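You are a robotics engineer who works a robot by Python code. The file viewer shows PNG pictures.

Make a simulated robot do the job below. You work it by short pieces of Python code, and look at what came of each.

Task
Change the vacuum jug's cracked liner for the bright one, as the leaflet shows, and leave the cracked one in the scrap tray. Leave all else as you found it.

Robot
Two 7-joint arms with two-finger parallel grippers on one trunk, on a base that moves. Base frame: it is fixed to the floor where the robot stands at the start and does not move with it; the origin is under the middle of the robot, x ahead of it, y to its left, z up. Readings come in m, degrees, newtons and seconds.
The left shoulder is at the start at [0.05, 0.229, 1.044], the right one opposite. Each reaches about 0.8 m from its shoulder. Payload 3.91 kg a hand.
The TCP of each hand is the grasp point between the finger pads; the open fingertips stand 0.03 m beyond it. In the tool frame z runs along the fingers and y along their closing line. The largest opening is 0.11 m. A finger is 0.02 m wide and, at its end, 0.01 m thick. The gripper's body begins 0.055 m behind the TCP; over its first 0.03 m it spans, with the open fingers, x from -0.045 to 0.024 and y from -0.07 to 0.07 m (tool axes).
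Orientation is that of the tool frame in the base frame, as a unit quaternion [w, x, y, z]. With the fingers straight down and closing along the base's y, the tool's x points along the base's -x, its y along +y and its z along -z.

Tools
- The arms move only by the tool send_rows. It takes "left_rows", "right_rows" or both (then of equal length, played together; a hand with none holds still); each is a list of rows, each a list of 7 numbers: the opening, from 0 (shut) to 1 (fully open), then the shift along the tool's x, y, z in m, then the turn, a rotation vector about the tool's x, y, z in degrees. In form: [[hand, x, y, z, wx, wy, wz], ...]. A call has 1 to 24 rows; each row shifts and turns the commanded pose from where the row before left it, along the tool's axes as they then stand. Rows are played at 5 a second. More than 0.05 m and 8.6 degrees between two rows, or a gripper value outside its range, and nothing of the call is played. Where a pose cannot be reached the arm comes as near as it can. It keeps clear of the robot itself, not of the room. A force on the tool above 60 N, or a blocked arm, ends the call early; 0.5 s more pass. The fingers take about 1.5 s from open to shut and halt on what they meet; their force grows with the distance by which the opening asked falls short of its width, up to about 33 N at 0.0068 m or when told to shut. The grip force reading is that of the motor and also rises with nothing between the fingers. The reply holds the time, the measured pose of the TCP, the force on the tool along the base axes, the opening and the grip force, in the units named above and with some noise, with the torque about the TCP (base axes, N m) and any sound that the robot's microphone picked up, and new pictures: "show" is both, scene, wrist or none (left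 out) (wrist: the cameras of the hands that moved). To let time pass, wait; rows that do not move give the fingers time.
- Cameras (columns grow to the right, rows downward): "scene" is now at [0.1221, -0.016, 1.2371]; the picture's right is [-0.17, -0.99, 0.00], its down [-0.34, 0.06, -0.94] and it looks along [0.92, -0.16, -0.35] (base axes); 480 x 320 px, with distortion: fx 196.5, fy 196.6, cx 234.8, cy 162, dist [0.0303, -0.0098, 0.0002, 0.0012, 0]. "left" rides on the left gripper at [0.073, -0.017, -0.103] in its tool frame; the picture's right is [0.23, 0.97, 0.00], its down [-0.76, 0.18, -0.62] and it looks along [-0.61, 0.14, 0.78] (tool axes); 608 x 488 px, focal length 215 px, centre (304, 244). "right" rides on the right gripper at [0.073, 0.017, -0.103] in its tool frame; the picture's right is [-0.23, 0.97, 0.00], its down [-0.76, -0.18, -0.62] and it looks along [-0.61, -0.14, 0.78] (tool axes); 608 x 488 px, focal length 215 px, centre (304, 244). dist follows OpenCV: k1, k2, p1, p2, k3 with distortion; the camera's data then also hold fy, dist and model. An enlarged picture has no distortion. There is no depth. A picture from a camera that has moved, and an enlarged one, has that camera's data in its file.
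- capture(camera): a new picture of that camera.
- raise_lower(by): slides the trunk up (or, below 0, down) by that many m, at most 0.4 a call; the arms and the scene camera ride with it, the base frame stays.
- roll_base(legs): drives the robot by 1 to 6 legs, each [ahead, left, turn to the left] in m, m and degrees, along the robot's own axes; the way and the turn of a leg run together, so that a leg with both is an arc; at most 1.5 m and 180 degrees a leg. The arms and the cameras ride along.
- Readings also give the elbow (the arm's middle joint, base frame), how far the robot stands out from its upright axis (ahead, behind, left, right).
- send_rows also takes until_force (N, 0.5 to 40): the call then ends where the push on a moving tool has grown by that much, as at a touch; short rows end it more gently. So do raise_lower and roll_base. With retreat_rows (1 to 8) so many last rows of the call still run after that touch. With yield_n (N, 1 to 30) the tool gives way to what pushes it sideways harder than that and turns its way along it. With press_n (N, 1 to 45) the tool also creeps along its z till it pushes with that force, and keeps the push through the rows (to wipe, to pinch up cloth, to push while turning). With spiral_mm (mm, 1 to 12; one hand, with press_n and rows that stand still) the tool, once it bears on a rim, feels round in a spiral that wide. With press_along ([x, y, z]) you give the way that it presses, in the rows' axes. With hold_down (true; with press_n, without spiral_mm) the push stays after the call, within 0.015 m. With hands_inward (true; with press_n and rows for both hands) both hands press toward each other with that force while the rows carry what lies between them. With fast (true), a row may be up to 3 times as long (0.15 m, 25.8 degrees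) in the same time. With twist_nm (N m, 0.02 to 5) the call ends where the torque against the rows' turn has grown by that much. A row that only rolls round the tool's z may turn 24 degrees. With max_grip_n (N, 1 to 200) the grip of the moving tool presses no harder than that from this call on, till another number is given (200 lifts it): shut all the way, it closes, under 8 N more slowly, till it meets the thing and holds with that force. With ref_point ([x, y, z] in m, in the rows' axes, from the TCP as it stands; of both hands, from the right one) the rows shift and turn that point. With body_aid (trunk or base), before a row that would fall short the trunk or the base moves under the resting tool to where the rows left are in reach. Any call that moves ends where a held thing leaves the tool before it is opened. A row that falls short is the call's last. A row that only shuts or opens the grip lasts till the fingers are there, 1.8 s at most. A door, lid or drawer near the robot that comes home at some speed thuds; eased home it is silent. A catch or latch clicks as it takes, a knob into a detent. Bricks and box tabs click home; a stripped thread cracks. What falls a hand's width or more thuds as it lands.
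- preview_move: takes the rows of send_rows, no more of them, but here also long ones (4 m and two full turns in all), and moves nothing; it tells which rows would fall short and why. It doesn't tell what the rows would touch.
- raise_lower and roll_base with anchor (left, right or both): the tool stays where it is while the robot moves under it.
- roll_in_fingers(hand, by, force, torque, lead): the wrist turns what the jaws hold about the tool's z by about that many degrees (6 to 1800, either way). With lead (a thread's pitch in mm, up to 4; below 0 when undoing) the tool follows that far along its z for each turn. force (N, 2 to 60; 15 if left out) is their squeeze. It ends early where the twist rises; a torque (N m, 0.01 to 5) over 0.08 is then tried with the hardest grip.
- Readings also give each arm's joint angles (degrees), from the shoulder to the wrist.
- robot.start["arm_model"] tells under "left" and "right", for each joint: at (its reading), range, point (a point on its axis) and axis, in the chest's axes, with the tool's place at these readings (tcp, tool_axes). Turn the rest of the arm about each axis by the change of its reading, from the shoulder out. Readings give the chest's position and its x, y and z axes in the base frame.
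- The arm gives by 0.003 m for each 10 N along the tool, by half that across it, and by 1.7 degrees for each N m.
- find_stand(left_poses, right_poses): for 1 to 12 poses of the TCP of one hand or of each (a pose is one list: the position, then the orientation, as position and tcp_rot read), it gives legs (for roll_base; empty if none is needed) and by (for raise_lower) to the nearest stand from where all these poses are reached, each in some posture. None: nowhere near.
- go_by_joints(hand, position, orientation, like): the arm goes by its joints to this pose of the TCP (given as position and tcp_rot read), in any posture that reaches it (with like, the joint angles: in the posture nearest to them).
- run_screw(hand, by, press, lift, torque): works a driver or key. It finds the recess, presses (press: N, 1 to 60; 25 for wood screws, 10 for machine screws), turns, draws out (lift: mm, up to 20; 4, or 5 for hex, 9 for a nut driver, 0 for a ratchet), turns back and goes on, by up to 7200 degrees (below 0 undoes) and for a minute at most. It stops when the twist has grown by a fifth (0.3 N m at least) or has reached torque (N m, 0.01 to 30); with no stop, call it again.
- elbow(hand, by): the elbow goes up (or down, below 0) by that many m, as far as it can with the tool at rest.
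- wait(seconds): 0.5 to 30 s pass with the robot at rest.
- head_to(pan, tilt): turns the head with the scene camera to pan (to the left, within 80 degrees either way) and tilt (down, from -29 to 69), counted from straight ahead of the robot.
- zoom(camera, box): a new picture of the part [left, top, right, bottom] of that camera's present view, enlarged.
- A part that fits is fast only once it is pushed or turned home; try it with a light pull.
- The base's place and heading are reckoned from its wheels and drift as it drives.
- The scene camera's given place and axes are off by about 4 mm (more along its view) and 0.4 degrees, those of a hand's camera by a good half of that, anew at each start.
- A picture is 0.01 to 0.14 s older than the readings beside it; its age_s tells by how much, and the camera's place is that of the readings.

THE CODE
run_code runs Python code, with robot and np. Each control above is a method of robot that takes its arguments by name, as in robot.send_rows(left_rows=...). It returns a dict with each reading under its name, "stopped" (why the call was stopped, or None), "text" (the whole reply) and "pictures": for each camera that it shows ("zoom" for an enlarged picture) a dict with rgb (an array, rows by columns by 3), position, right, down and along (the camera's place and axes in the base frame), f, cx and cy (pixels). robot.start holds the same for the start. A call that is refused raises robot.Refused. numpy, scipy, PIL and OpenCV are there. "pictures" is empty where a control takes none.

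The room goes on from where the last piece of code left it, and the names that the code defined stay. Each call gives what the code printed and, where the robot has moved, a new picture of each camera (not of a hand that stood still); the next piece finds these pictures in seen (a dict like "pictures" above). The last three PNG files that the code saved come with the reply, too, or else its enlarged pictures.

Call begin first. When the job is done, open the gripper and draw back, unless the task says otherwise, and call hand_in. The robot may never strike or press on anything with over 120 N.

Request:
begin()

```text
The code runs in /workdir/runs/start0.
time: 0.0
left_position: [0.4058, 0.0869, 1.2164]
left_tcp_rot: [0.0, -0.001, 1.0, 0.0]
left_ft_force: [-0.3, -0.7, -0.3]
left_wrist_torque: [0.04, 0.0, 0.02]
left_opening: 0.1099
left_finger_force: 0.0
left_joint angles: [138.0, 17.6, -94.6, 67.7, 130.9, -115.2, 57.8]
left_elbow: [0.2554, 0.3034, 1.2663]
right_position: [0.3, -0.1827, 1.2689]
right_tcp_rot: [0.0, 0.0, 1.0, 0.0]
right_ft_force: [-0.7, 0.1, -0.6]
right_wrist_torque: [0.02, 0.01, 0.01]
right_opening: 0.1098
right_finger_force: 0.0
right_joint angles: [169.3, 29.9, -122.6, 82.2, -27.7, 115.2, -133.5]
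right_elbow: [0.1108, -0.3707, 1.3135]
trunk travel left (down, up): [-0.264, 0.239]
robot x, y, heading: [-0.0006, 0.0012, -0.0]
stands out: [0.455, 0.295, 0.369, 0.443]
chest position: [-0.0003, 0.0015, 1.0458]
chest axes: [[1.0, 0.0, 0.0], [0.0, 1.0, 0.0], [0.0, 0.0, 1.0]]
head pan, tilt: [-9.8, 20.2]
at 0 s; pictures: scene, right, left
```

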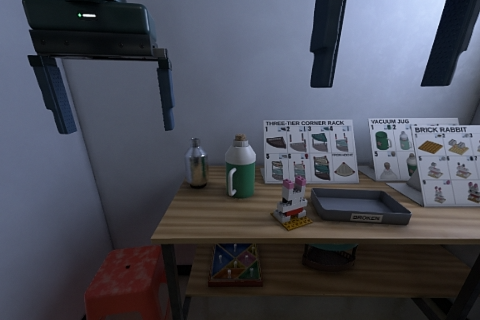

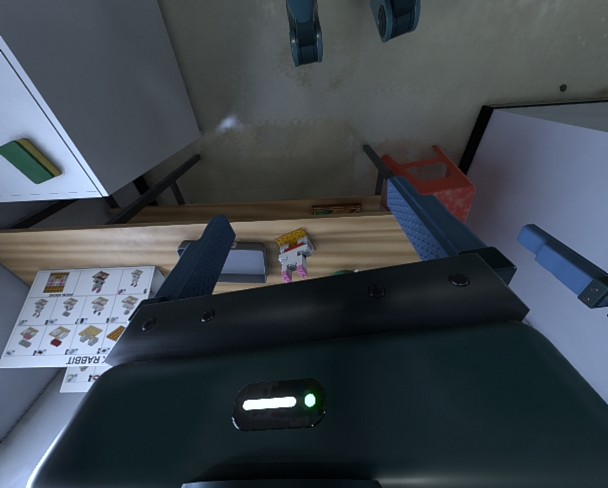

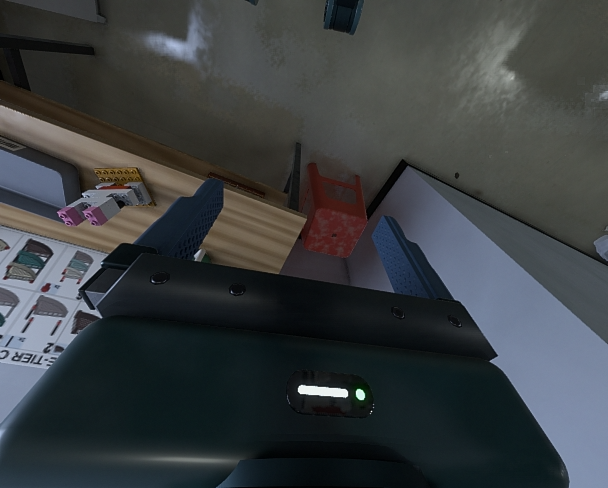

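```python
import os, json
from PIL import Image
print(os.getcwd())
print({k:(v if k!='pictures' else list(v.keys())) for k,v in robot.start.items() if k not in('text',)})
def Z(cam, box, name):
    r = robot.zoom(camera=cam, box=box)
    p = r['pictures']['zoom']
    Image.fromarray(p['rgb']).save(name+'.png')
    print(p['rgb'].shape, {k:v for k,v in p.items() if k!='rgb'})
    return p
z1=Z('scene',[355,110,455,190],'z1')
z2=Z('scene',[170,120,290,210],'z2')
z3=Z('scene',[260,110,480,260],'z3')
```

```text
/workdir/runs/start0
{'stopped': None, 'time': 0.0, 'left_position': [0.4058, 0.0869, 1.2164], 'left_tcp_rot': [0.0, -0.001, 1.0, 0.0], 'left_ft_force': [-0.3, -0.7, -0.3], 'left_wrist_torque': [0.04, 0.0, 0.02], 'left_opening': 0.1099, 'left_finger_force': 0.0, 'left_joint angles': [138.0, 17.6, -94.6, 67.7, 130.9, -115.2, 57.8], 'left_elbow': [0.2554, 0.3034, 1.2663], 'right_position': [0.3, -0.1827, 1.2689], 'right_tcp_rot': [0.0, 0.0, 1.0, 0.0], 'right_ft_force': [-0.7, 0.1, -0.6], 'right_wrist_torque': [0.02, 0.01, 0.01], 'right_opening': 0.1098, 'right_finger_force': 0.0, 'right_joint angles': [169.3, 29.9, -122.6, 82.2, -27.7, 115.2, -133.5], 'right_elbow': [0.1108, -0.3707, 1.3135], 'trunk travel left (down, up)': [-0.264, 0.239], 'robot x, y, heading': [-0.0006, 0.0012, -0.0], 'stands out': [0.455, 0.295, 0.369, 0.443], 'chest position': [-0.0003, 0.0015, 1.0458], 'chest axes': [[1.0, 0.0, 0.0], [0.0, 1.0, 0.0], [0.0, 0.0, 1.0]], 'head pan, tilt': [-9.8, 20.2], 'pictures': ['scene', 'right', 'left'], 'arm_model': {'left': {'at': [138.03, 17.57, -94.62, 67.74, 130.87, -115.17, 57.81], 'range': [[-66.0, 170.0], [-23.0, 147.0], [-147.0, 147.0], [2.0, 144.0], [-164.0, 164.0], [-115.0, 115.0], [-172.0, 172.0]], 'point': [[0.05, 0.1646, 0.0], [0.05, 0.229, 0.0],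 [0.1093, 0.2571, 0.0659], [0.2529, 0.3036, 0.2231], [0.3091, 0.2429, 0.2758], [0.4076, 0.0868, 0.3627], [0.4076, 0.0868, 0.3077]], 'axis': [[0.0, -1.0, 0.0], [-0.7435, 0.0, 0.6687], [-0.6375, -0.3019, -0.7088], [0.7248, 0.0769, -0.6847], [-0.4832, 0.7651, -0.4257], [-0.8456, -0.5338, 0.0005], [0.0002, 0.0006, 1.0]], 'slides': [False, False, False, False, False, False, False], 'tcp': [0.4076, 0.0867, 0.1727], 'tool_axes': [[-1.0, -0.0013, 0.0002], [-0.0013, 1.0, -0.0006], [-0.0002, -0.0006, -1.0]]}, 'right': {'at': [169.27, 29.87, -122.56, 82.18, -27.67, 115.16, -133.52], 'range': [[-66.0, 170.0], [-23.0, 147.0], [-147.0, 147.0], [2.0, 144.0], [-164.0, 164.0], [-115.0, 115.0], [-172.0, 172.0]], 'point': [[0.05, -0.1646, 0.0], [0.05, -0.229, 0.0], [0.065, -0.2753, 0.0792], [0.1122, -0.3688, 0.2704], [0.1736, -0.3176, 0.3272], [0.3007, -0.1838, 0.414], [0.3007, -0.1838, 0.359]], 'axis': [[0.0, -1.0, 0.0], [0.9825, 0.0, -0.1862], [0.1614, -0.4981, 0.852], [-0.7782, 0.4667, 0.4203], [0.6232, 0.6563, 0.4253], [-0.7251, 0.6886, 0.0], [0.0001, 0.0001, -1.0]], 'slides': [False, False, False, False, False, False, False], 'tcp': [0.3007, -0.1837, 0.224], 'tool_axes': [[-1.0, 0.0, -0.0001], [0.0, 1.0, 0.0001], [0.0001, 0.0001, -1.0]]}}}
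(320, 480, 3) {'position': array([ 0.1221, -0.016 ,  1.2371]), 'right': array([-0.1702, -0.9854,  0.    ]), 'down': array([-0.3409,  0.0589, -0.9383]), 'along': array([ 0.9246, -0.1597, -0.3459]), 'f': 796.2, 'cx': -435.1, 'cy': 207.9, 'age_s': 0.051}
(320, 480, 3) {'position': array([ 0.1221, -0.016 ,  1.2371]), 'right': array([-0.1702, -0.9854,  0.    ]), 'down': array([-0.3409,  0.0589, -0.9383]), 'along': array([ 0.9246, -0.1597, -0.3459]), 'f': 700.2, 'cx': 257.0, 'cy': 149.2, 'age_s': 0.051}
(320, 480, 3) {'position': array([ 0.1221, -0.016 ,  1.2371]), 'right': array([-0.1702, -0.9854,  0.    ]), 'down': array([-0.3409,  0.0589, -0.9383]), 'along': array([ 0.9246, -0.1597, -0.3459]), 'f': 422.0, 'cx': -36.3, 'cy': 111.2, 'age_s': 0.051}
at 0 s; pictures: z1.png, z2.png, z3.png
```

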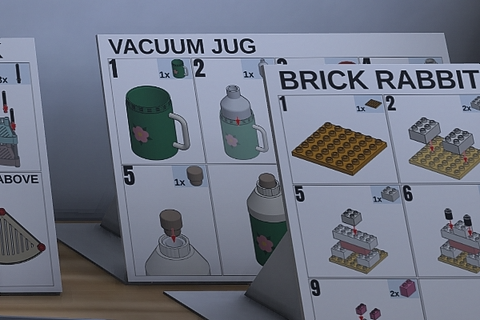

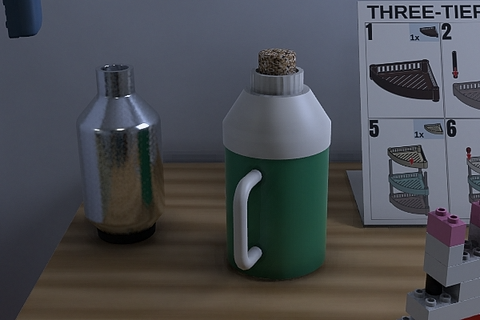

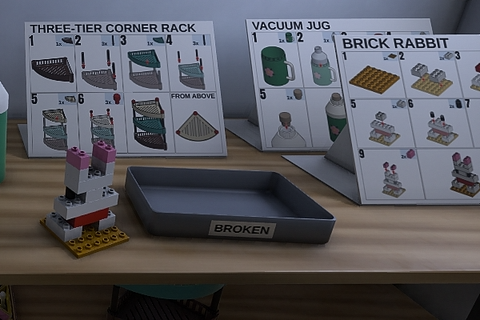

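```python
import cv2
from scipy.spatial.transform import Rotation as Rot
np.set_printoptions(precision=4, suppress=True)
def save(p,name,scale=1):
    im=Image.fromarray(p['rgb'])
    if scale!=1: im=im.resize((int(im.width*scale),int(im.height*scale)),Image.LANCZOS)
    im.save(name+'.png')
def ray(p,u,v):
    fx=p['f']; fy=p.get('fy',fx)
    x=(u-p['cx'])/fx; y=(v-p['cy'])/fy
    if 'dist' in p and p['dist'] is not None:
        K=np.array([[fx,0,p['cx']],[0,fy,p['cy']],[0,0,1]],float)
        x,y=cv2.undistortPoints(np.array([[[u,v]]],float),K,np.array(p['dist'],float))[0,0]
    d=np.array(p['along'])+x*np.array(p['right'])+y*np.array(p['down'])
    return np.array(p['position'],float), d/np.linalg.norm(d)
def hit(p,u,v,z):
    o,d=ray(p,u,v); return o+d*(z-o[2])/d[2]
def proj(p,X):
    X=np.array(X,float)-np.array(p['position'])
    a=X@np.array(p['along']); x=X@np.array(p['right'])/a; y=X@np.array(p['down'])/a
    fx=p['f']; fy=p.get('fy',fx)
    if 'dist' in p and p['dist'] is not None:
        k1,k2,p1,p2,k3=p['dist']; r2=x*x+y*y; s=1+k1*r2+k2*r2*r2+k3*r2**3
        x,y=x*s+2*p1*x*y+p2*(r2+2*x*x), y*s+p1*(r2+2*y*y)+2*p2*x*y
    return np.array([p['cx']+fx*x,p['cy']+fy*y])
def tri(*obs):
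    A=np.zeros((3,3));b=np.zeros(3);rs=[]
    for p,u,v in obs:
        o,d=ray(p,u,v);M=np.eye(3)-np.outer(d,d);A+=M;b+=M@o;rs.append((o,M))
    X=np.linalg.solve(A,b)
    return X,[round(float(np.linalg.norm(M@(X-o))),4) for o,M in rs]
S0=robot.start['pictures']
print({k:v for k,v in S0['scene'].items() if k!='rgb'})
print({k:v for k,v in S0['left'].items() if k!='rgb'})
# table front-left corner
print(tri((S0['scene'],151,238),(S0['left'],307,216)))
print(tri((S0['scene'],288,229),(S0['left'],95,169),(S0['right'],276,236)))
r=robot.head_to(pan=-50,tilt=35); save(r['pictures']['scene'],'a',2)
r=robot.head_to(pan=45,tilt=35); save(r['pictures']['scene'],'b',2)
r=robot.head_to(pan=-15,tilt=40); save(r['pictures']['scene'],'c',2)
```

```text
{'position': array([ 0.1221, -0.016 ,  1.2371]), 'right': array([-0.1702, -0.9854,  0.    ]), 'down': array([-0.3409,  0.0589, -0.9383]), 'along': array([ 0.9246, -0.1597, -0.3459]), 'f': 196.5, 'cx': 234.8, 'cy': 162.0, 'fy': 196.6, 'dist': array([ 0.0303, -0.0098,  0.0002,  0.0012,  0.    ]), 'model': 'radial', 'age_s': 0.051}
{'position': array([0.3331, 0.0688, 1.3191]), 'right': array([-0.2306,  0.9731, -0.0004]), 'down': array([0.761 , 0.1806, 0.6231]), 'along': array([ 0.6064,  0.1434, -0.7822]), 'f': 215.4, 'cx': 304.0, 'cy': 244.0, 'age_s': 0.024}
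(array([0.6162, 0.1438, 0.8345]), [0.0001, 0.0001])
(array([ 0.5938, -0.3116,  0.8425]), [0.0476, 0.024, 0.0257])
at 5 s; pictures: scene, a.png, b.png, c.png
```

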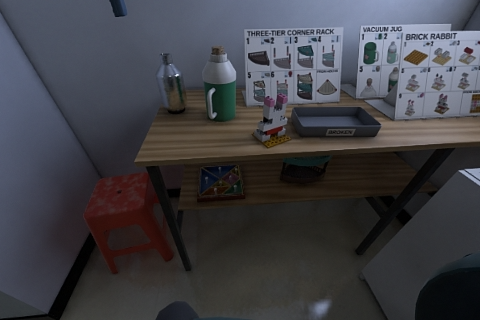

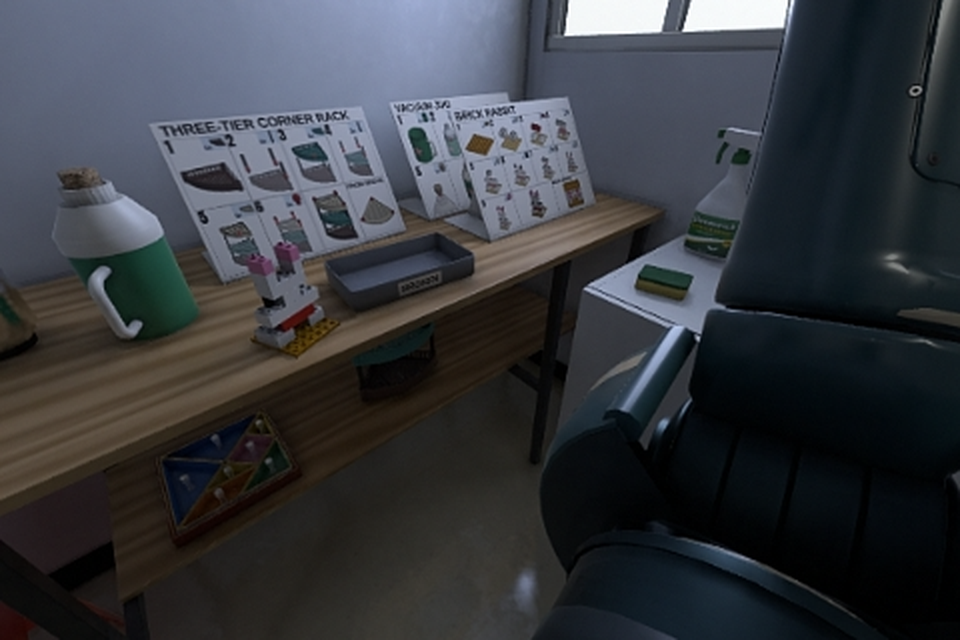

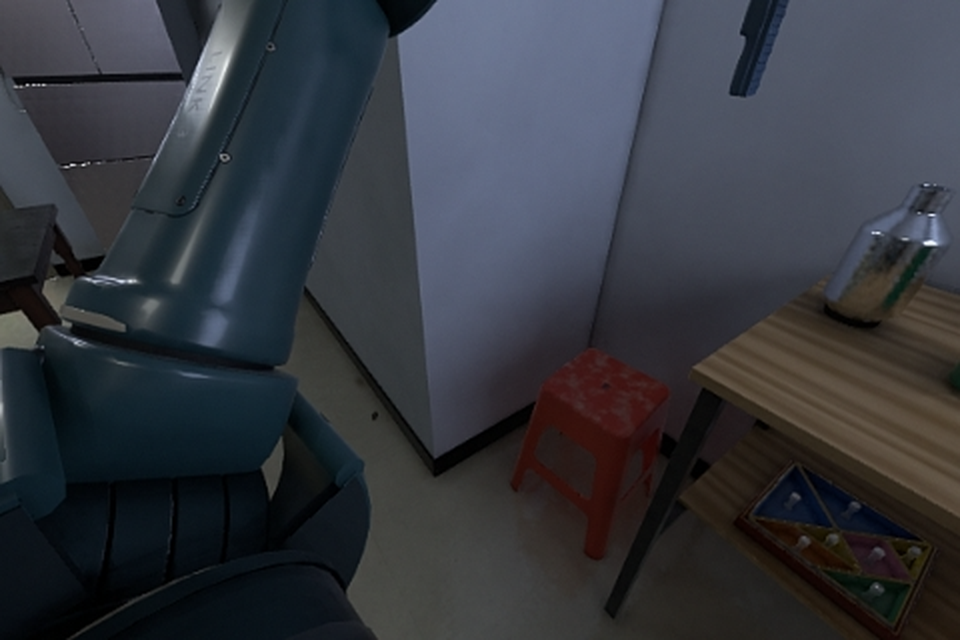

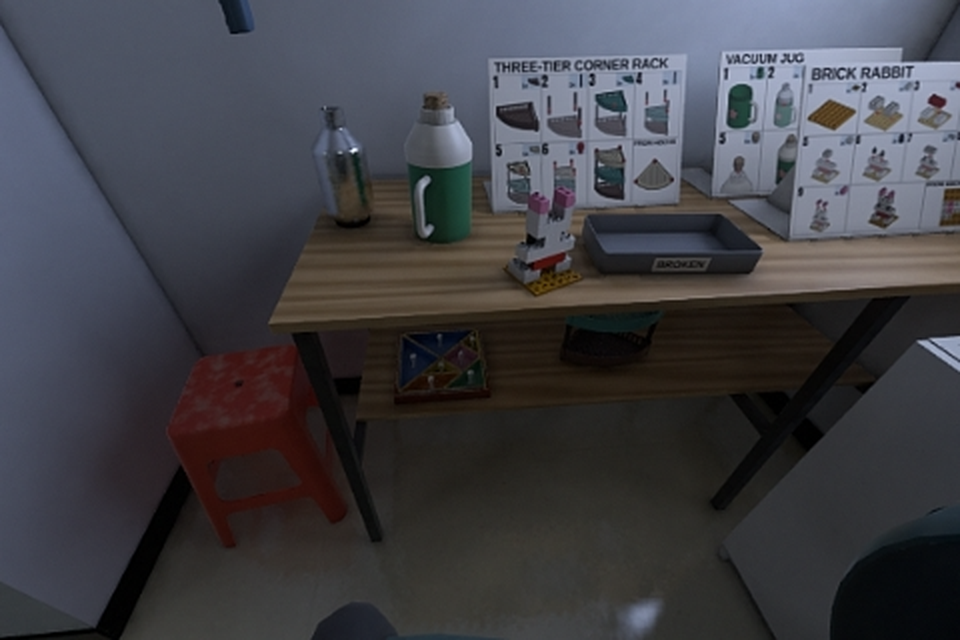

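```python
pc=r['pictures']['scene']
for n,(u,v) in dict(tblFL=(271,323),tblF=(950,288),liner=(354,226),jugfront=(446,242),rab=(538,294),rabL=(504,268),rabR=(583,278),trayFL=(604,273),trayFR=(752,272),leaf1L=(493,211),leaf1R=(680,205),jugleafL=(714,197),rableafL=(789,239),rableafR=(958,235),backL=(335,183),backR=(480,178)).items():
    print(n,hit(pc,u/2,v/2,0.83))
print('cab floor',hit(pc,722/2,555/2,0), 'leg',hit(pc,378/2,540/2,0),hit(pc,718/2,508/2,0),'wall',hit(pc,100/2,630/2,0))
print(tri((pc,918/2,341/2),(S0['right'],107,197)))
print(tri((pc,271/2,323/2),(S0['left'],307,216)))
print(robot.send_rows.__doc__)
```

```text
tblFL [0.6246 0.1458 0.83  ]
tblF [ 0.4318 -0.9154  0.83  ]
liner [0.9201 0.0136 0.83  ]
jugfront [ 0.8021 -0.159   0.83  ]
rab [ 0.5906 -0.2665  0.83  ]
rabL [ 0.6807 -0.2387  0.83  ]
rabR [ 0.6144 -0.3595  0.83  ]
trayFL [ 0.6192 -0.4022  0.83  ]
trayFR [ 0.5546 -0.649   0.83  ]
leaf1L [ 0.9159 -0.2927  0.83  ]
leaf1R [ 0.8312 -0.7145  0.83  ]
jugleafL [ 0.8488 -0.8199  0.83  ]
rableafL [ 0.6343 -0.8103  0.83  ]
rableafR [ 0.5606 -1.1381  0.83  ]
backL [1.1827 0.0501 0.83  ]
backR [ 1.1221 -0.3219  0.83  ]
cab floor [ 0.3566 -0.813   0.    ] leg [0.6393 0.109  0.    ] [ 0.4686 -0.8975  0.    ] wall [0.6113 0.7832 0.    ]
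(array([ 0.3745, -0.7933,  0.7939]), [0.0024, 0.0024])
(array([0.6149, 0.143 , 0.837 ]), [0.0004, 0.0004])
None
at 5 s; pictures: none, as the robot has not moved
```

```python
ST={}
def upd(r):
    ST.update({k:v for k,v in r.items() if k not in('pictures','text')}); return r
def q2R(q): return Rot.from_quat([q[1],q[2],q[3],q[0]]).as_matrix()
def R2q(R):
    q=Rot.from_matrix(R).as_quat(); return [float(q[3]),float(q[0]),float(q[1]),float(q[2])]
def pose(h): return np.array(ST[h+'_position'],float), q2R(ST[h+'_tcp_rot'])
def show(r,hs=('left','right')):
    upd(r)
    print('t',r.get('time'),'stopped:',r.get('stopped'))
    for h in hs:
        if h+'_position' in r:
            p,R=pose(h)
            print(' ',h,p,'z',R[:,2].round(3),'y',R[:,1].round(3),'F',r[h+'_ft_force'],'T',r[h+'_wrist_torque'],'open',r[h+'_opening'],'grip',r[h+'_finger_force'])
    for k in r:
        if 'sound' in k or 'hear' in k: print('  ',k,r[k])
    return r
r=robot.raise_lower(by=0.23); print(r['text']); upd(r)
r=robot.head_to(pan=-48,tilt=22); upd(r); save(r['pictures']['scene'],'a',2); pS1=r['pictures']['scene']
c=proj(pS1,[0.85,-1.0,0.98]); print(c)
z=Z('scene',[int(c[0]-45),int(c[1]-30),int(c[0]+45),int(c[1]+30)],'z1')
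```

```text
time: 8.7
left_position: [0.4075, 0.086, 1.4462]
left_tcp_rot: [0.0, -0.001, 1.0, 0.0]
left_ft_force: [0.6, -0.3, -0.3]
left_wrist_torque: [0.0, 0.0, 0.0]
left_opening: 0.1099
left_finger_force: 0.1
left_joint angles: [138.1, 17.4, -94.5, 67.3, 130.8, -115.5, 57.7]
left_elbow: [0.2554, 0.3023, 1.494]
right_position: [0.3006, -0.1844, 1.4977]
right_tcp_rot: [0.0, 0.0, 1.0, 0.0]
right_ft_force: [-0.3, 0.1, -0.2]
right_wrist_torque: [-0.02, -0.03, 0.01]
right_opening: 0.1098
right_finger_force: 0.1
right_joint angles: [169.2, 29.7, -122.4, 81.7, -27.7, 115.5, -133.6]
right_elbow: [0.1134, -0.3672, 1.5403]
trunk travel left (down, up): [-0.494, 0.009]
robot x, y, heading: [-0.0006, 0.0012, -0.0]
stands out: [0.455, 0.295, 0.368, 0.443]
chest position: [0.0008, 0.0004, 1.2722]
chest axes: [[1.0, 0.0, -0.0001], [0.0, 1.0, 0.0], [0.0001, 0.0, 1.0]]
head pan, tilt: [-15.0, 39.9]
[244.0129 161.4675]
(320, 480, 3) {'position': array([ 0.0922, -0.0697,  1.4619]), 'right': array([-0.7425, -0.6699,  0.    ]), 'down': array([-0.2516,  0.2789, -0.9268]), 'along': array([ 0.6208, -0.6881, -0.3756]), 'f': 1049.4, 'cx': 191.3, 'cy': 165.0, 'age_s': 0.034}
at 10 s; pictures: scene, right, left, a.png, z1.png
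```

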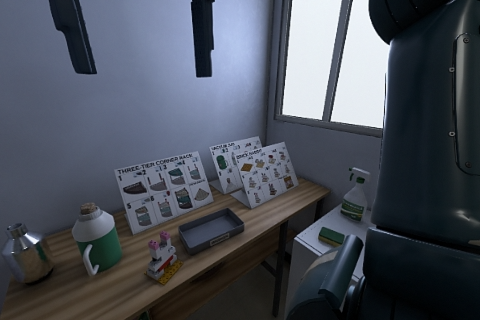

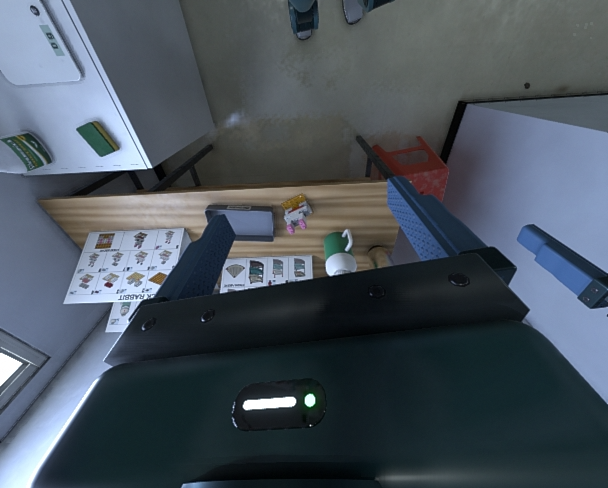

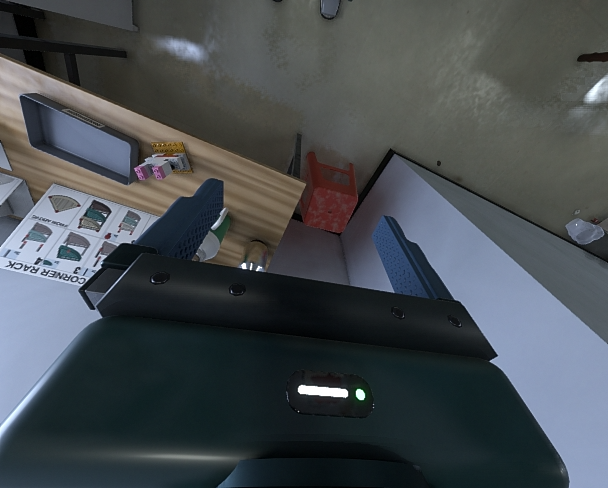

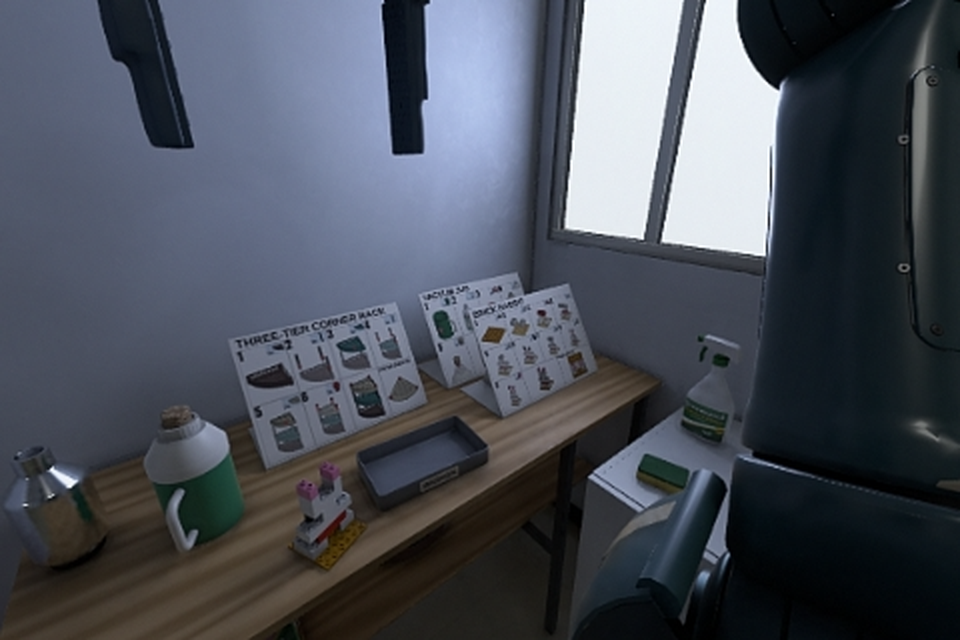

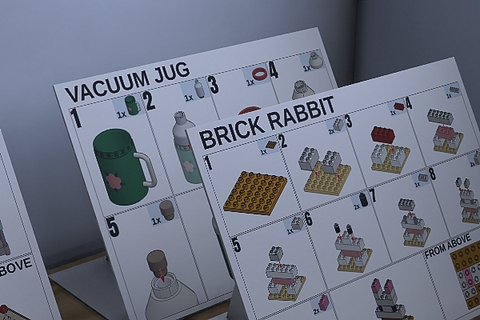

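```python
r=robot.roll_base(legs=[[0.2,-0.085,0],[0,0,-10.3]]); print(r['text']); upd(r)
r=robot.head_to(pan=0,tilt=45); upd(r); pS2=r['pictures']['scene']; save(pS2,'a',2)
```

```text
time: 12.7
left_position: [0.6139, -0.07, 1.4468]
left_tcp_rot: [0.001, 0.087, 0.996, -0.001]
left_ft_force: [0.0, -0.7, 0.0]
left_wrist_torque: [-0.03, -0.02, -0.02]
left_opening: 0.1099
left_finger_force: 0.1
left_joint angles: [138.1, 17.3, -94.5, 67.1, 130.8, -115.5, 57.6]
left_elbow: [0.5001, 0.17, 1.4924]
right_position: [0.4607, -0.3168, 1.4979]
right_tcp_rot: [0.001, 0.088, 0.996, 0.0]
right_ft_force: [-0.6, 0.2, 0.8]
right_wrist_torque: [0.04, -0.02, -0.01]
right_opening: 0.1098
right_finger_force: 0.0
right_joint angles: [169.2, 29.7, -122.4, 81.7, -27.7, 115.5, -133.6]
right_elbow: [0.2452, -0.4663, 1.5429]
trunk travel left (down, up): [-0.492, 0.011]
robot x, y, heading: [0.1965, -0.0831, -9.9]
stands out: [0.455, 0.295, 0.367, 0.443]
chest position: [0.1967, -0.0833, 1.2715]
chest axes: [[0.9846, -0.1751, 0.0001], [0.1751, 0.9846, 0.0002], [-0.0002, -0.0002, 1.0]]
head pan, tilt: [-48.0, 22.1]
at 14 s; pictures: scene, right, left, a.png
```

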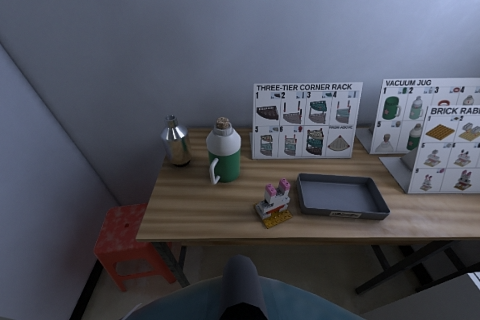

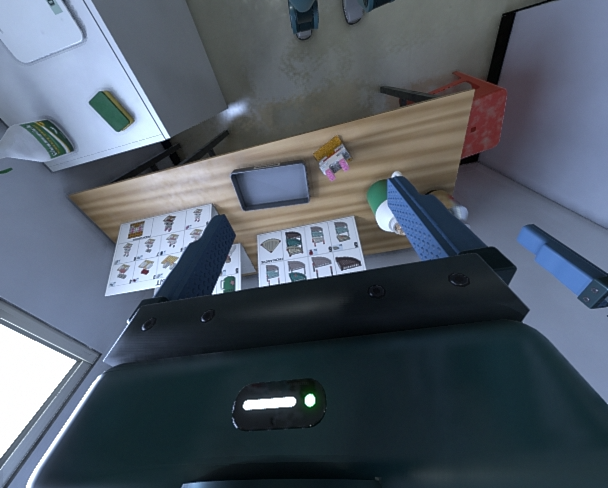

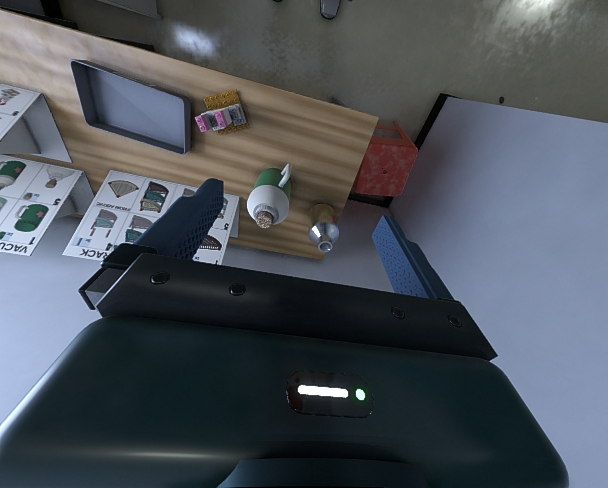

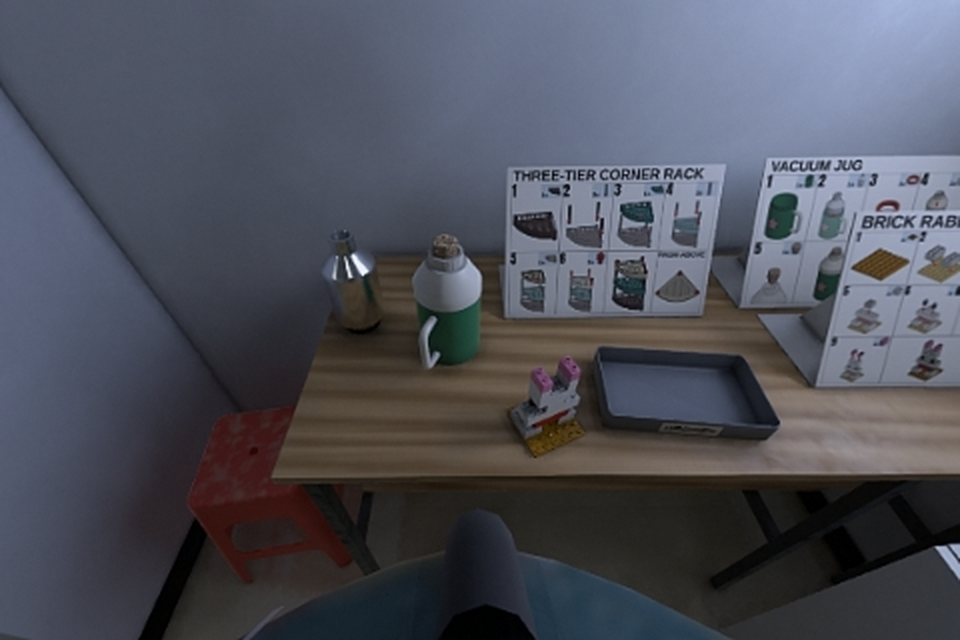

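```python
pL=seen['left']; pR=seen['right']
print('cork top',tri((pS2,446/2,239/2),(pL,264,220),(pS1,175/2,411/2)))
print('liner top',tri((pS2,342/2,235/2),(pL,326,246),(pS1,31/2,456/2)))
print('rabbit leaflet TL',tri((pS2,855/2,212/2),(pS1,462/2,308/2)))
print('jug leaflet TL',tri((pS2,766/2,158/2),(pS1,418/2,292/2)))
print('rack leaflet TL',tri((pS2,508/2,167/2),(pS1,228/2,338/2)))
print('rack leaflet TR',tri((pS2,726/2,164/2),(pS1,395/2,303/2)))
print('corner',tri((pS2,272/2,476/2),(pL,378,117),(pR,474,90)))
A_=np.array([np.cos(np.radians(-10.3)),np.sin(np.radians(-10.3)),0]); B_=np.array([-A_[1],A_[0],0]); U_=np.array([0,0,1.])
def unit(v): v=np.array(v,float); return v/np.linalg.norm(v)
def frame(z,y=None,x=None):
    z=unit(z)
    if y is not None:
        y=np.array(y,float); y=unit(y-z*(y@z)); x=np.cross(y,z)
    else:
        x=np.array(x,float); x=unit(x-z*(x@z)); y=np.cross(z,x)
    return np.column_stack([x,y,z])
GR={'left':1.0,'right':1.0}
def mkrows(p0,R0,p1,R1,g,step=0.04,astep=7.5,n=None):
    rv=Rot.from_matrix(R0.T@R1).as_rotvec()
    if n is None: n=max(1,int(np.ceil(np.linalg.norm(p1-p0)/step)),int(np.ceil(np.degrees(np.linalg.norm(rv))/astep)))
    rows=[];R=R0.copy();dp=(p1-p0)/n;dR=Rot.from_rotvec(rv/n).as_matrix()
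    for i in range(n):
        rows.append([float(g)]+[float(a) for a in R.T@dp]+[float(a) for a in np.degrees(rv/n)]); R=R@dR
    return rows
def prev(h,p1,R1=None):
    p0,R0=pose(h); R1=R0 if R1 is None else R1
    rows=mkrows(p0,R0,np.array(p1,float),R1,GR[h],n=12)
    r=robot.preview_move(**{h+'_rows':rows}); print(r['text']); return r
def move(h,p1=None,R1=None,d=None,step=0.04,astep=7.5,quiet=False,**kw):
    p0,R0=pose(h); R1=R0 if R1 is None else R1
    p1=p0 if p1 is None else np.array(p1,float)
    if d is not None: p1=p1+np.array(d,float)
    rows=mkrows(p0,R0,p1,R1,GR[h],step,astep)
    while rows:
        r=robot.send_rows(**{h+'_rows':rows[:24]},**kw); rows=rows[24:]; upd(r)
        if r['stopped']: break
    p,R=pose(h)
    if not quiet:
        show(r,(h,)); print('   err mm',((p-p1)*1000).round(1),'deg',np.degrees(Rot.from_matrix(R1.T@R).magnitude()).round(2))
    if r['stopped'] or 'short' in r['text'] or 'sound' in r['text']: print('TEXT:',[l for l in r['text'].split('\n') if not l.startswith(('left_','right_','chest','trunk t','robot x','stands','head p','time'))])
    return r
def grip(h,g,n=1,**kw):
    GR[h]=g
    r=robot.send_rows(**{h+'_rows':[[g,0,0,0,0,0,0]]*n},**kw); show(r,(h,)); return r
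def cap(c):
    return robot.capture(camera=c)['pictures'][c]
Rr=frame([0.42,-0.3,-0.85],x=[-0.8,0.6,0])
pr=np.array([0.66,-0.86,1.40])-Rr@np.array([0.073,0.017,-0.103]); print(pr)
prev('right',pr,Rr)
```

```text
cork top (array([ 0.8433, -0.1597,  1.0764]), [0.0038, 0.0011, 0.0037])
liner top (array([0.9586, 0.0174, 1.0301]), [0.0049, 0.0011, 0.004])
rabbit leaflet TL (array([ 0.7311, -0.7494,  1.1277]), [0.0003, 0.0003])
jug leaflet TL (array([ 0.9984, -0.8336,  1.0934]), [0.0003, 0.0003])
rack leaflet TL (array([ 1.0757, -0.3191,  1.085 ]), [0.0004, 0.0004])
rack leaflet TR (array([ 0.9791, -0.7297,  1.0932]), [0.0045, 0.0045])
corner (array([0.6262, 0.1504, 0.8304]), [0.0023, 0.0045, 0.0044])
[ 0.7429 -0.9425  1.3496]
right hand would fall short: row 7, 8, 9, 10, 11, 12 (row 7: joint 7 at its end (1 is at the shoulder); short by 0.016 m and 1.0 degrees; no clear posture reaches the last pose from here; it does with the base 0.212 m ahead and -0.212 to the left; with body_aid the robot looks for a place from which the rows are in reach)
at 14 s; pictures: scene
```

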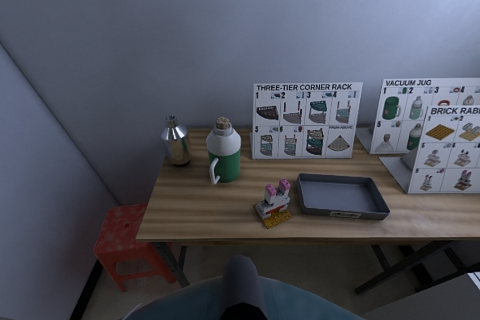

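```python
from scipy.optimize import least_squares
AM=robot.start['arm_model']
def chest():
    return np.array(ST['chest position'],float), np.array(ST['chest axes'],float).T
def fk(h,q,ch=None,pts=False):
    m=AM[h]; R=np.eye(3); t=np.zeros(3); P=[]
    for i in range(7):
        a=unit(m['axis'][i]); c=np.array(m['point'][i])
        P.append(R@c+t)
        Ri=Rot.from_rotvec(a*np.radians(q[i]-m['at'][i])).as_matrix()
        t=t+R@(c-Ri@c); R=R@Ri
    p=R@np.array(m['tcp'])+t; Rt=R@np.array(m['tool_axes']).T
    cp,cR=ch if ch is not None else chest()
    if pts: return [cR@x+cp for x in P]+[cR@p+cp]
    return cR@p+cp, cR@Rt
for h in('left','right'):
    print(fk(h,ST[h+'_joint angles'])[0],pose(h)[0],np.degrees(Rot.from_matrix(fk(h,ST[h+'_joint angles'])[1].T@pose(h)[1]).magnitude()))
def ik(h,p,R,q0=None,ch=None,w=0.002,margin=3):
    rg=np.array(AM[h]['range']); lo=rg[:,0]+margin; hi=rg[:,1]-margin
    q0=np.clip(np.array(ST[h+'_joint angles'] if q0 is None else q0,float),lo+1e-3,hi-1e-3)
    def f(q):
        pp,RR=fk(h,q,ch); return np.r_[(pp-p)*10,Rot.from_matrix(R.T@RR).as_rotvec()*2,w*np.radians(q-q0)]
    s=least_squares(f,q0,bounds=(lo,hi),x_scale=30,max_nfev=60)
    e=f(s.x); return s.x, np.linalg.norm(e[:3])/10, np.degrees(np.linalg.norm(e[3:6])/2)
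for camp,zz in (([0.60,-0.62,1.38],[0.45,-0.6,-0.65]),([0.58,-0.70,1.38],[0.5,-0.5,-0.7])):
    for xx in ([0,0,-1],[0,0,1]):
        Rr=frame(zz,x=xx); pr=np.array(camp)-Rr@np.array([0.073,0.017,-0.103]); print(pr,ik('right',pr,Rr)); prev('right',pr,Rr)
```

```text
[ 0.6135 -0.0695  1.4464] [ 0.6142 -0.0698  1.4467] 0.12138041268969552
[ 0.4607 -0.3167  1.4978] [ 0.4609 -0.3166  1.4979] 0.0600748518902644
[ 0.6618 -0.7307  1.3677] (array([ 148.2393,   51.1282, -143.9994,   69.5218,  -96.1805,   65.9862,
       -127.3567]), np.float64(1.6247848403506707e-07), np.float64(0.00012200007007169894))
every row is in reach
[ 0.6316 -0.6338  1.2574] (array([ 127.896 ,   37.8142, -144.    ,  124.3799, -136.3452,  102.9228,
       -169.    ]), np.float64(0.15343769609321667), np.float64(64.83741218401451))
right hand would fall short: row 3, 4, 5, 6, 7, 8, 9, 10, 11, 12 (row 3: joint 6, 7 at its end (1 is at the shoulder); short by 0.008 m and 3.0 degrees; another posture of the arm reaches the last pose; with body_aid the robot looks for a place from which the rows are in reach)
[ 0.6561 -0.8001  1.3594] (array([ 141.8708,   51.473 , -143.9998,   49.8596,  -79.2833,   60.1522,
       -155.4554]), np.float64(1.5944969976254092e-07), np.float64(5.6284258295983816e-05))
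every row is in reach
[ 0.6075 -0.7034  1.2557] (array([ 119.4559,   52.4551, -144.    ,  107.5537, -161.    ,   84.2487,
       -169.    ]), np.float64(0.1437602489514011), np.float64(81.00148353824285))
right hand would fall short: row 3, 4, 5, 6, 7, 8, 9, 10, 11, 12 (row 3: joint 6, 7 at its end (1 is at the shoulder); short by 0.018 m and 6.0 degrees; another posture of the arm reaches the last pose; with body_aid the robot looks for a place from which the rows are in reach)
at 14 s; pictures: scene
```

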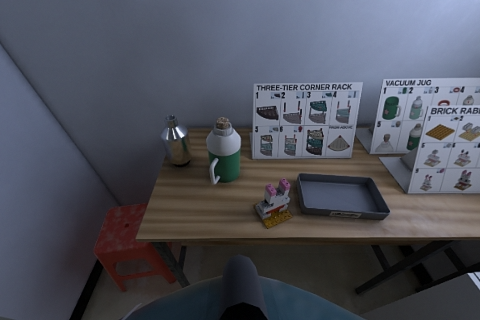

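```python
Rr=frame([0.42,-0.55,-0.72],x=[0,0,-1]); pr=np.array([0.64,-0.66,1.38])-Rr@np.array([0.073,0.017,-0.103]); print(pr); prev('right',pr,Rr)
r=move('right',pr,Rr)
p=cap('right'); c=proj(p,[0.91,-1.03,0.97]); print(c)
def ZR(cam,c,w,name,rot=0,sc=1.5):
    W,H=(480,320) if cam=='scene' else (608,488)
    h=w*H/W
    box=[c[0]-w/2,c[1]-h/2,c[0]+w/2,c[1]+h/2]
    dx=max(0,-box[0])-max(0,box[2]-W); dy=max(0,-box[1])-max(0,box[3]-H)
    box=[int(round(box[0]+dx)),int(round(box[1]+dy)),int(round(box[2]+dx)),int(round(box[3]+dy))]
    z=robot.zoom(camera=cam,box=box)['pictures']['zoom']
    im=Image.fromarray(z['rgb'])
    if sc!=1: im=im.resize((int(im.width*sc),int(im.height*sc)),Image.LANCZOS)
    if rot: im=im.rotate(rot,expand=True)
    im.save(name+'.png'); return z
z=ZR('right',c,170,'z1',180)
```

```text
[ 0.7017 -0.7689  1.3563]
every row is in reach
t 17.6 stopped: None
  right [ 0.7013 -0.7679  1.3554] z [ 0.417 -0.552 -0.722] y [ 0.795  0.606 -0.004] F [-0.1, 0.5, -0.3] T [0.02, 0.02, -0.02] open 0.1098 grip 0.0
   err mm [-0.4  1.  -0.9] deg 0.27
[304.2146  98.5602]
at 18 s; pictures: scene, right, z1.png
```

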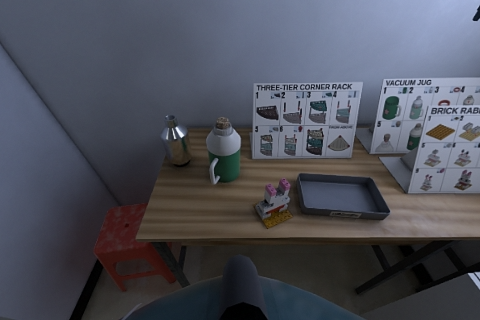

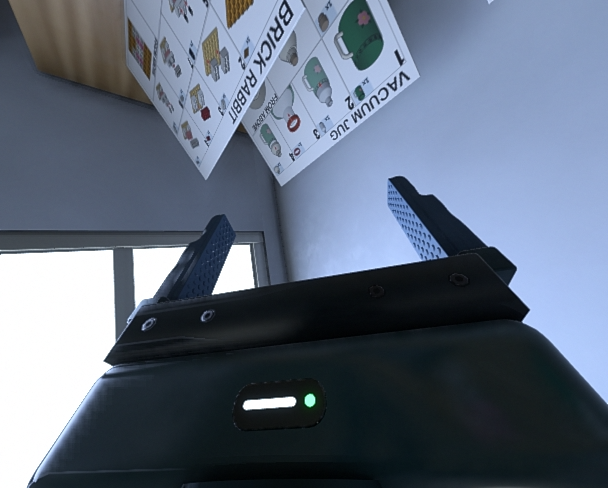

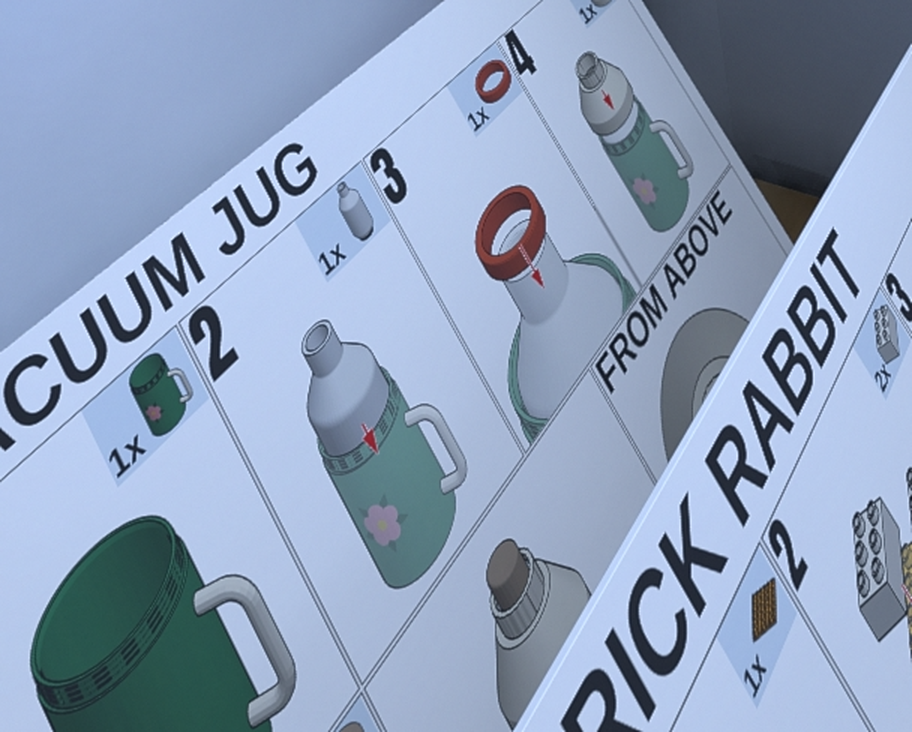

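```python
z=ZR('right',(285,115),90,'z1',215,1.5)
z=ZR('right',(320,55),130,'z2',215,1.5)
z=ZR('scene',(205,150),110,'z3',0,2)
```

```text
at 18 s; pictures: z1.png, z2.png, z3.png
```

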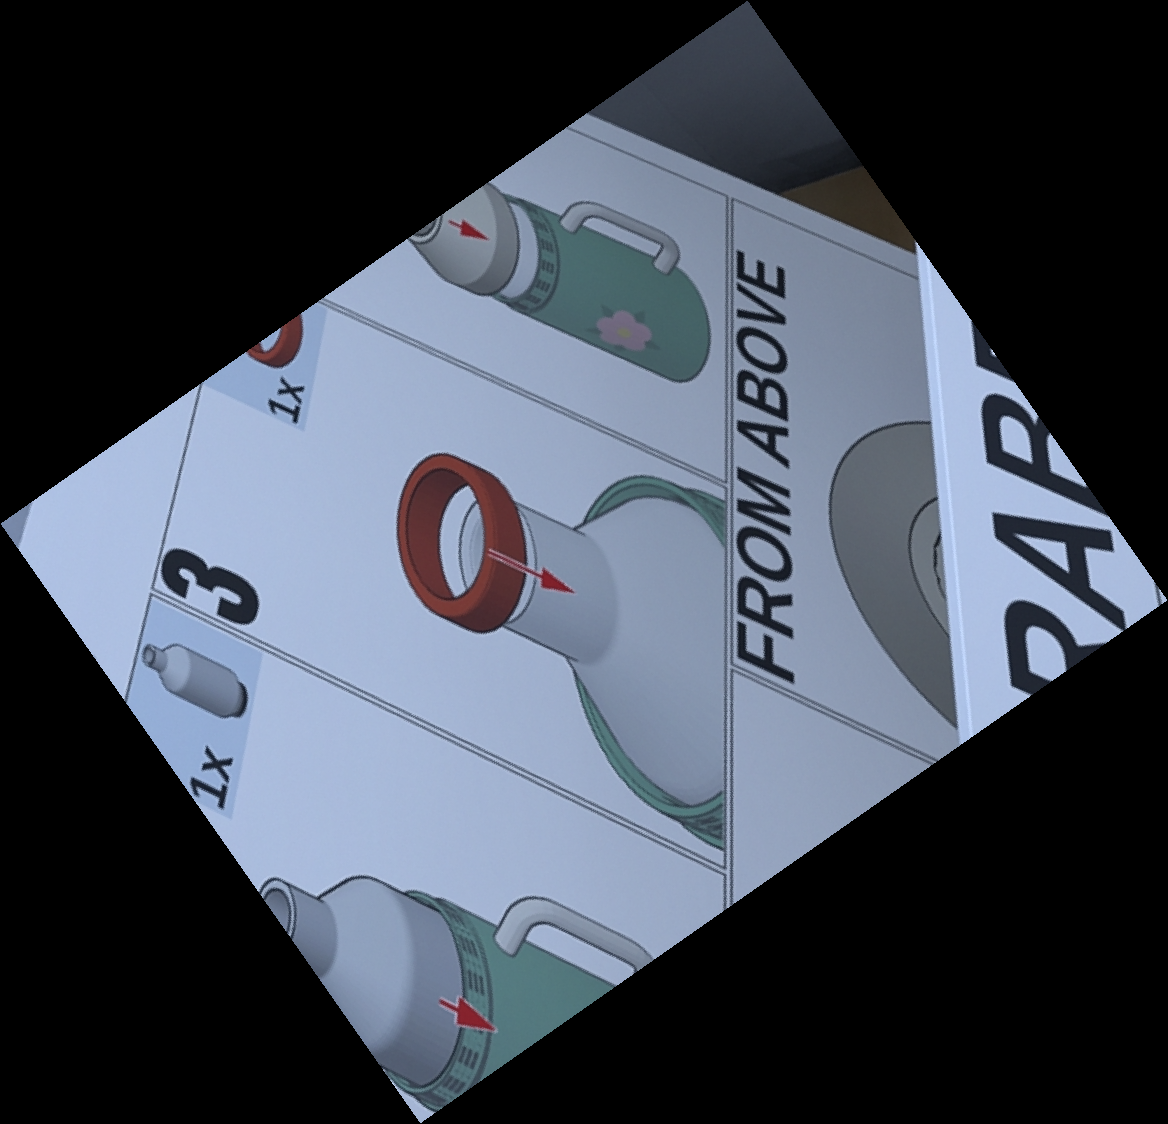

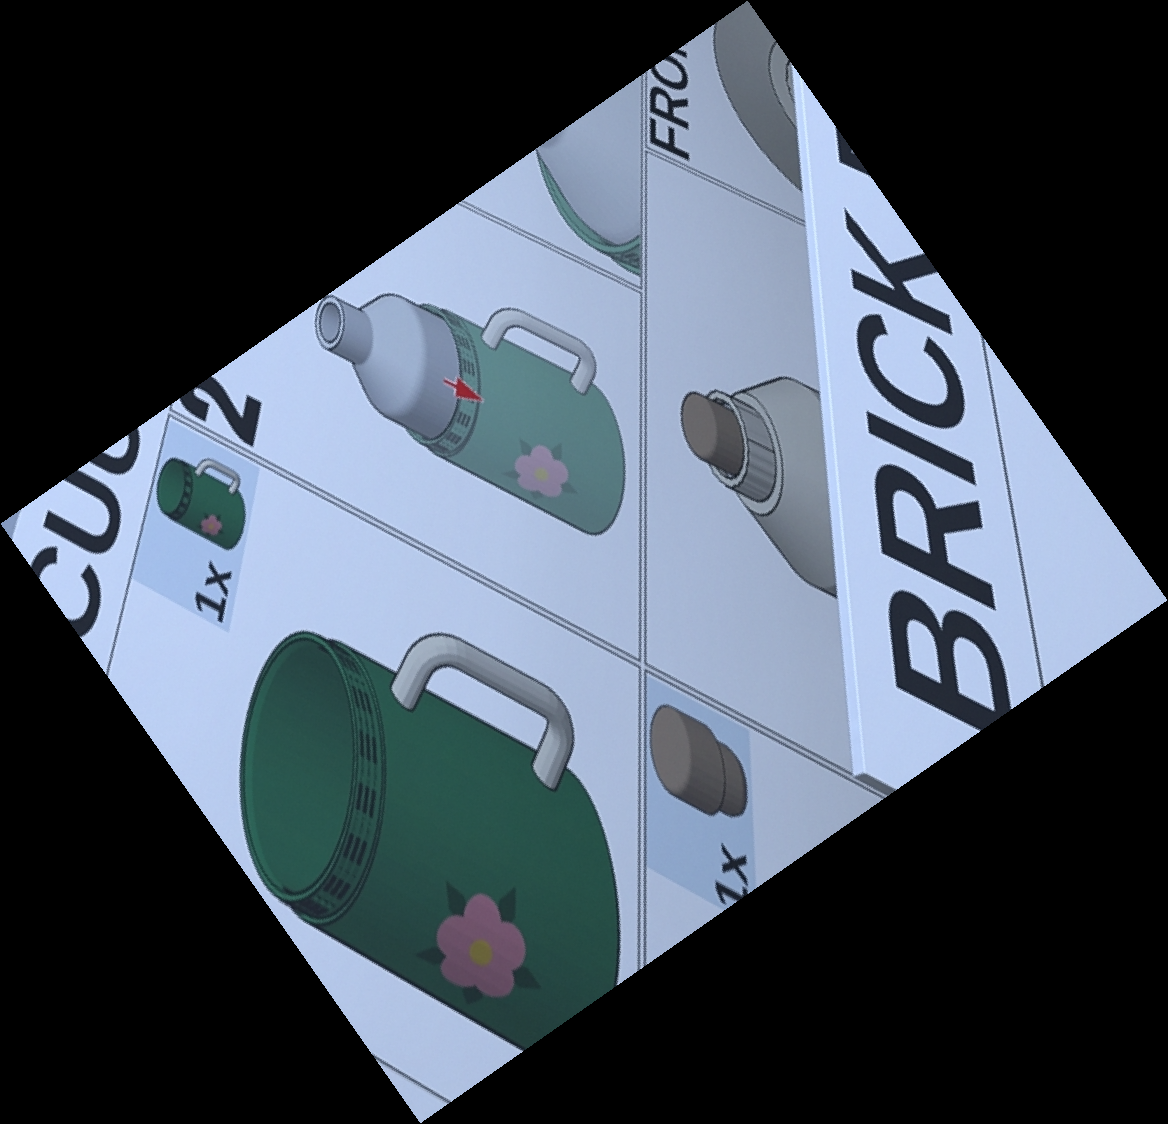

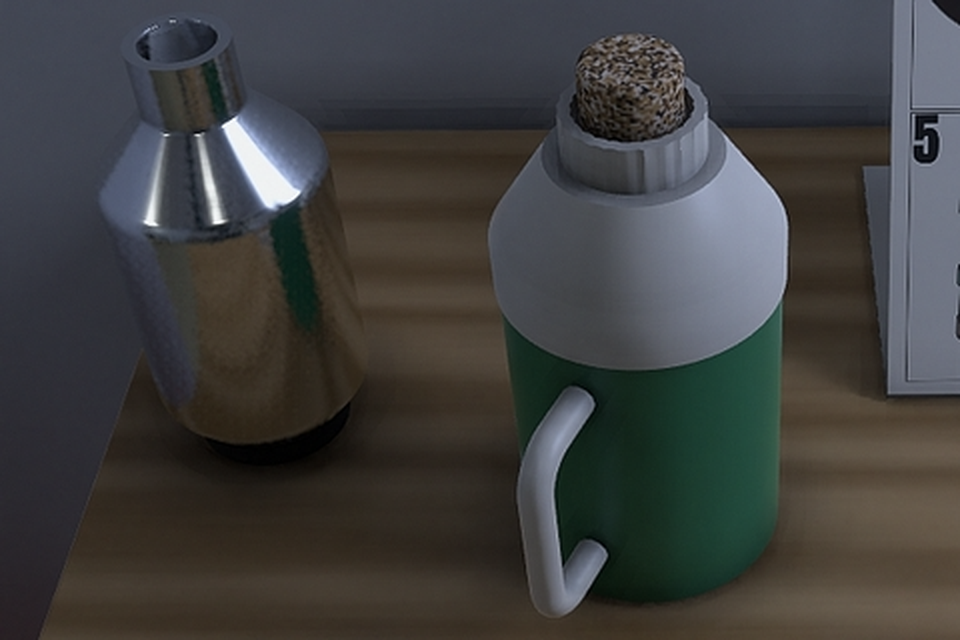

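```python
Rr=frame([-0.25,0.35,-0.9],x=[-0.7,0.7,0]); pr=np.array([0.45,-0.6,1.25]); print(ik('right',pr,Rr)); rr=prev('right',pr,Rr)
Rr=frame([0,0.15,-1],x=[-1,0.3,0]); pr=np.array([0.5,-0.55,1.25]); print(ik('right',pr,Rr)); rr=prev('right',pr,Rr)
print(hit(pR,305,40,0.03),hit(pR,355,24,0.03),hit(pL,331,19,0.03))
print('shelf', tri((pc,357/2,419/2),(S0['scene'],186,295)))
```

```text
(array([ 155.013 ,   73.6476, -144.    ,   86.1022,  -54.9502,  112.    ,
       -133.6797]), np.float64(0.021244580835102417), np.float64(4.141487765109655))
right hand would fall short: row 12 (row 12: joint 3, 6 at its end (1 is at the shoulder); short by 0.012 m and 3.0 degrees; another posture of the arm reaches the last pose; with body_aid the robot looks for a place from which the rows are in reach)
(array([ 140.6549,   75.7093, -118.7207,   98.9478,  -66.4444,  106.5271,
       -148.3402]), np.float64(1.5929829974888044e-06), np.float64(0.0002907327629847672))
every row is in reach
[ 0.2709 -0.2263  0.03  ] [0.3173 0.0337 0.03  ] [0.3273 0.0486 0.03  ]
shelf (array([0.6931, 0.0791, 0.4846]), [0.0009, 0.0009])
at 18 s; pictures: scene
```

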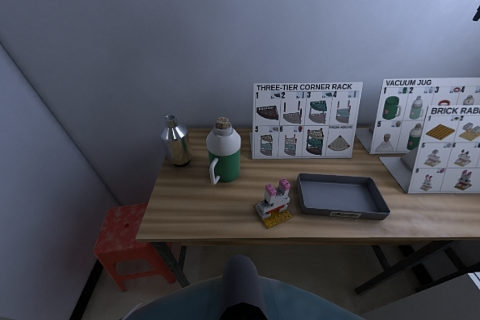

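```python
Rr=frame([-0.1,0.25,-1],x=[-0.9,0.6,0]); pr=np.array([0.48,-0.55,1.3]); print(ik('right',pr,Rr)); rr=prev('right',pr,Rr)
if 'every row' in rr['text']:
    r=move('right',pr,Rr)
r=robot.head_to(pan=0,tilt=69); upd(r)
```

```text
(array([ 157.6057,   68.9188, -135.9791,   91.0195,  -53.4229,  112.    ,
       -135.5503]), np.float64(4.1121359036478754e-07), np.float64(2.5920009241105445e-05))
every row is in reach
t 19.9 stopped: None
  right [ 0.4807 -0.5515  1.3001] z [-0.095  0.236 -0.967] y [0.544 0.826 0.149] F [-0.2, -0.6, 0.2] T [0.01, -0.01, -0.01] open 0.1098 grip 0.0
   err mm [ 0.7 -1.5  0.1] deg 0.45
at 21 s; pictures: scene, right
```

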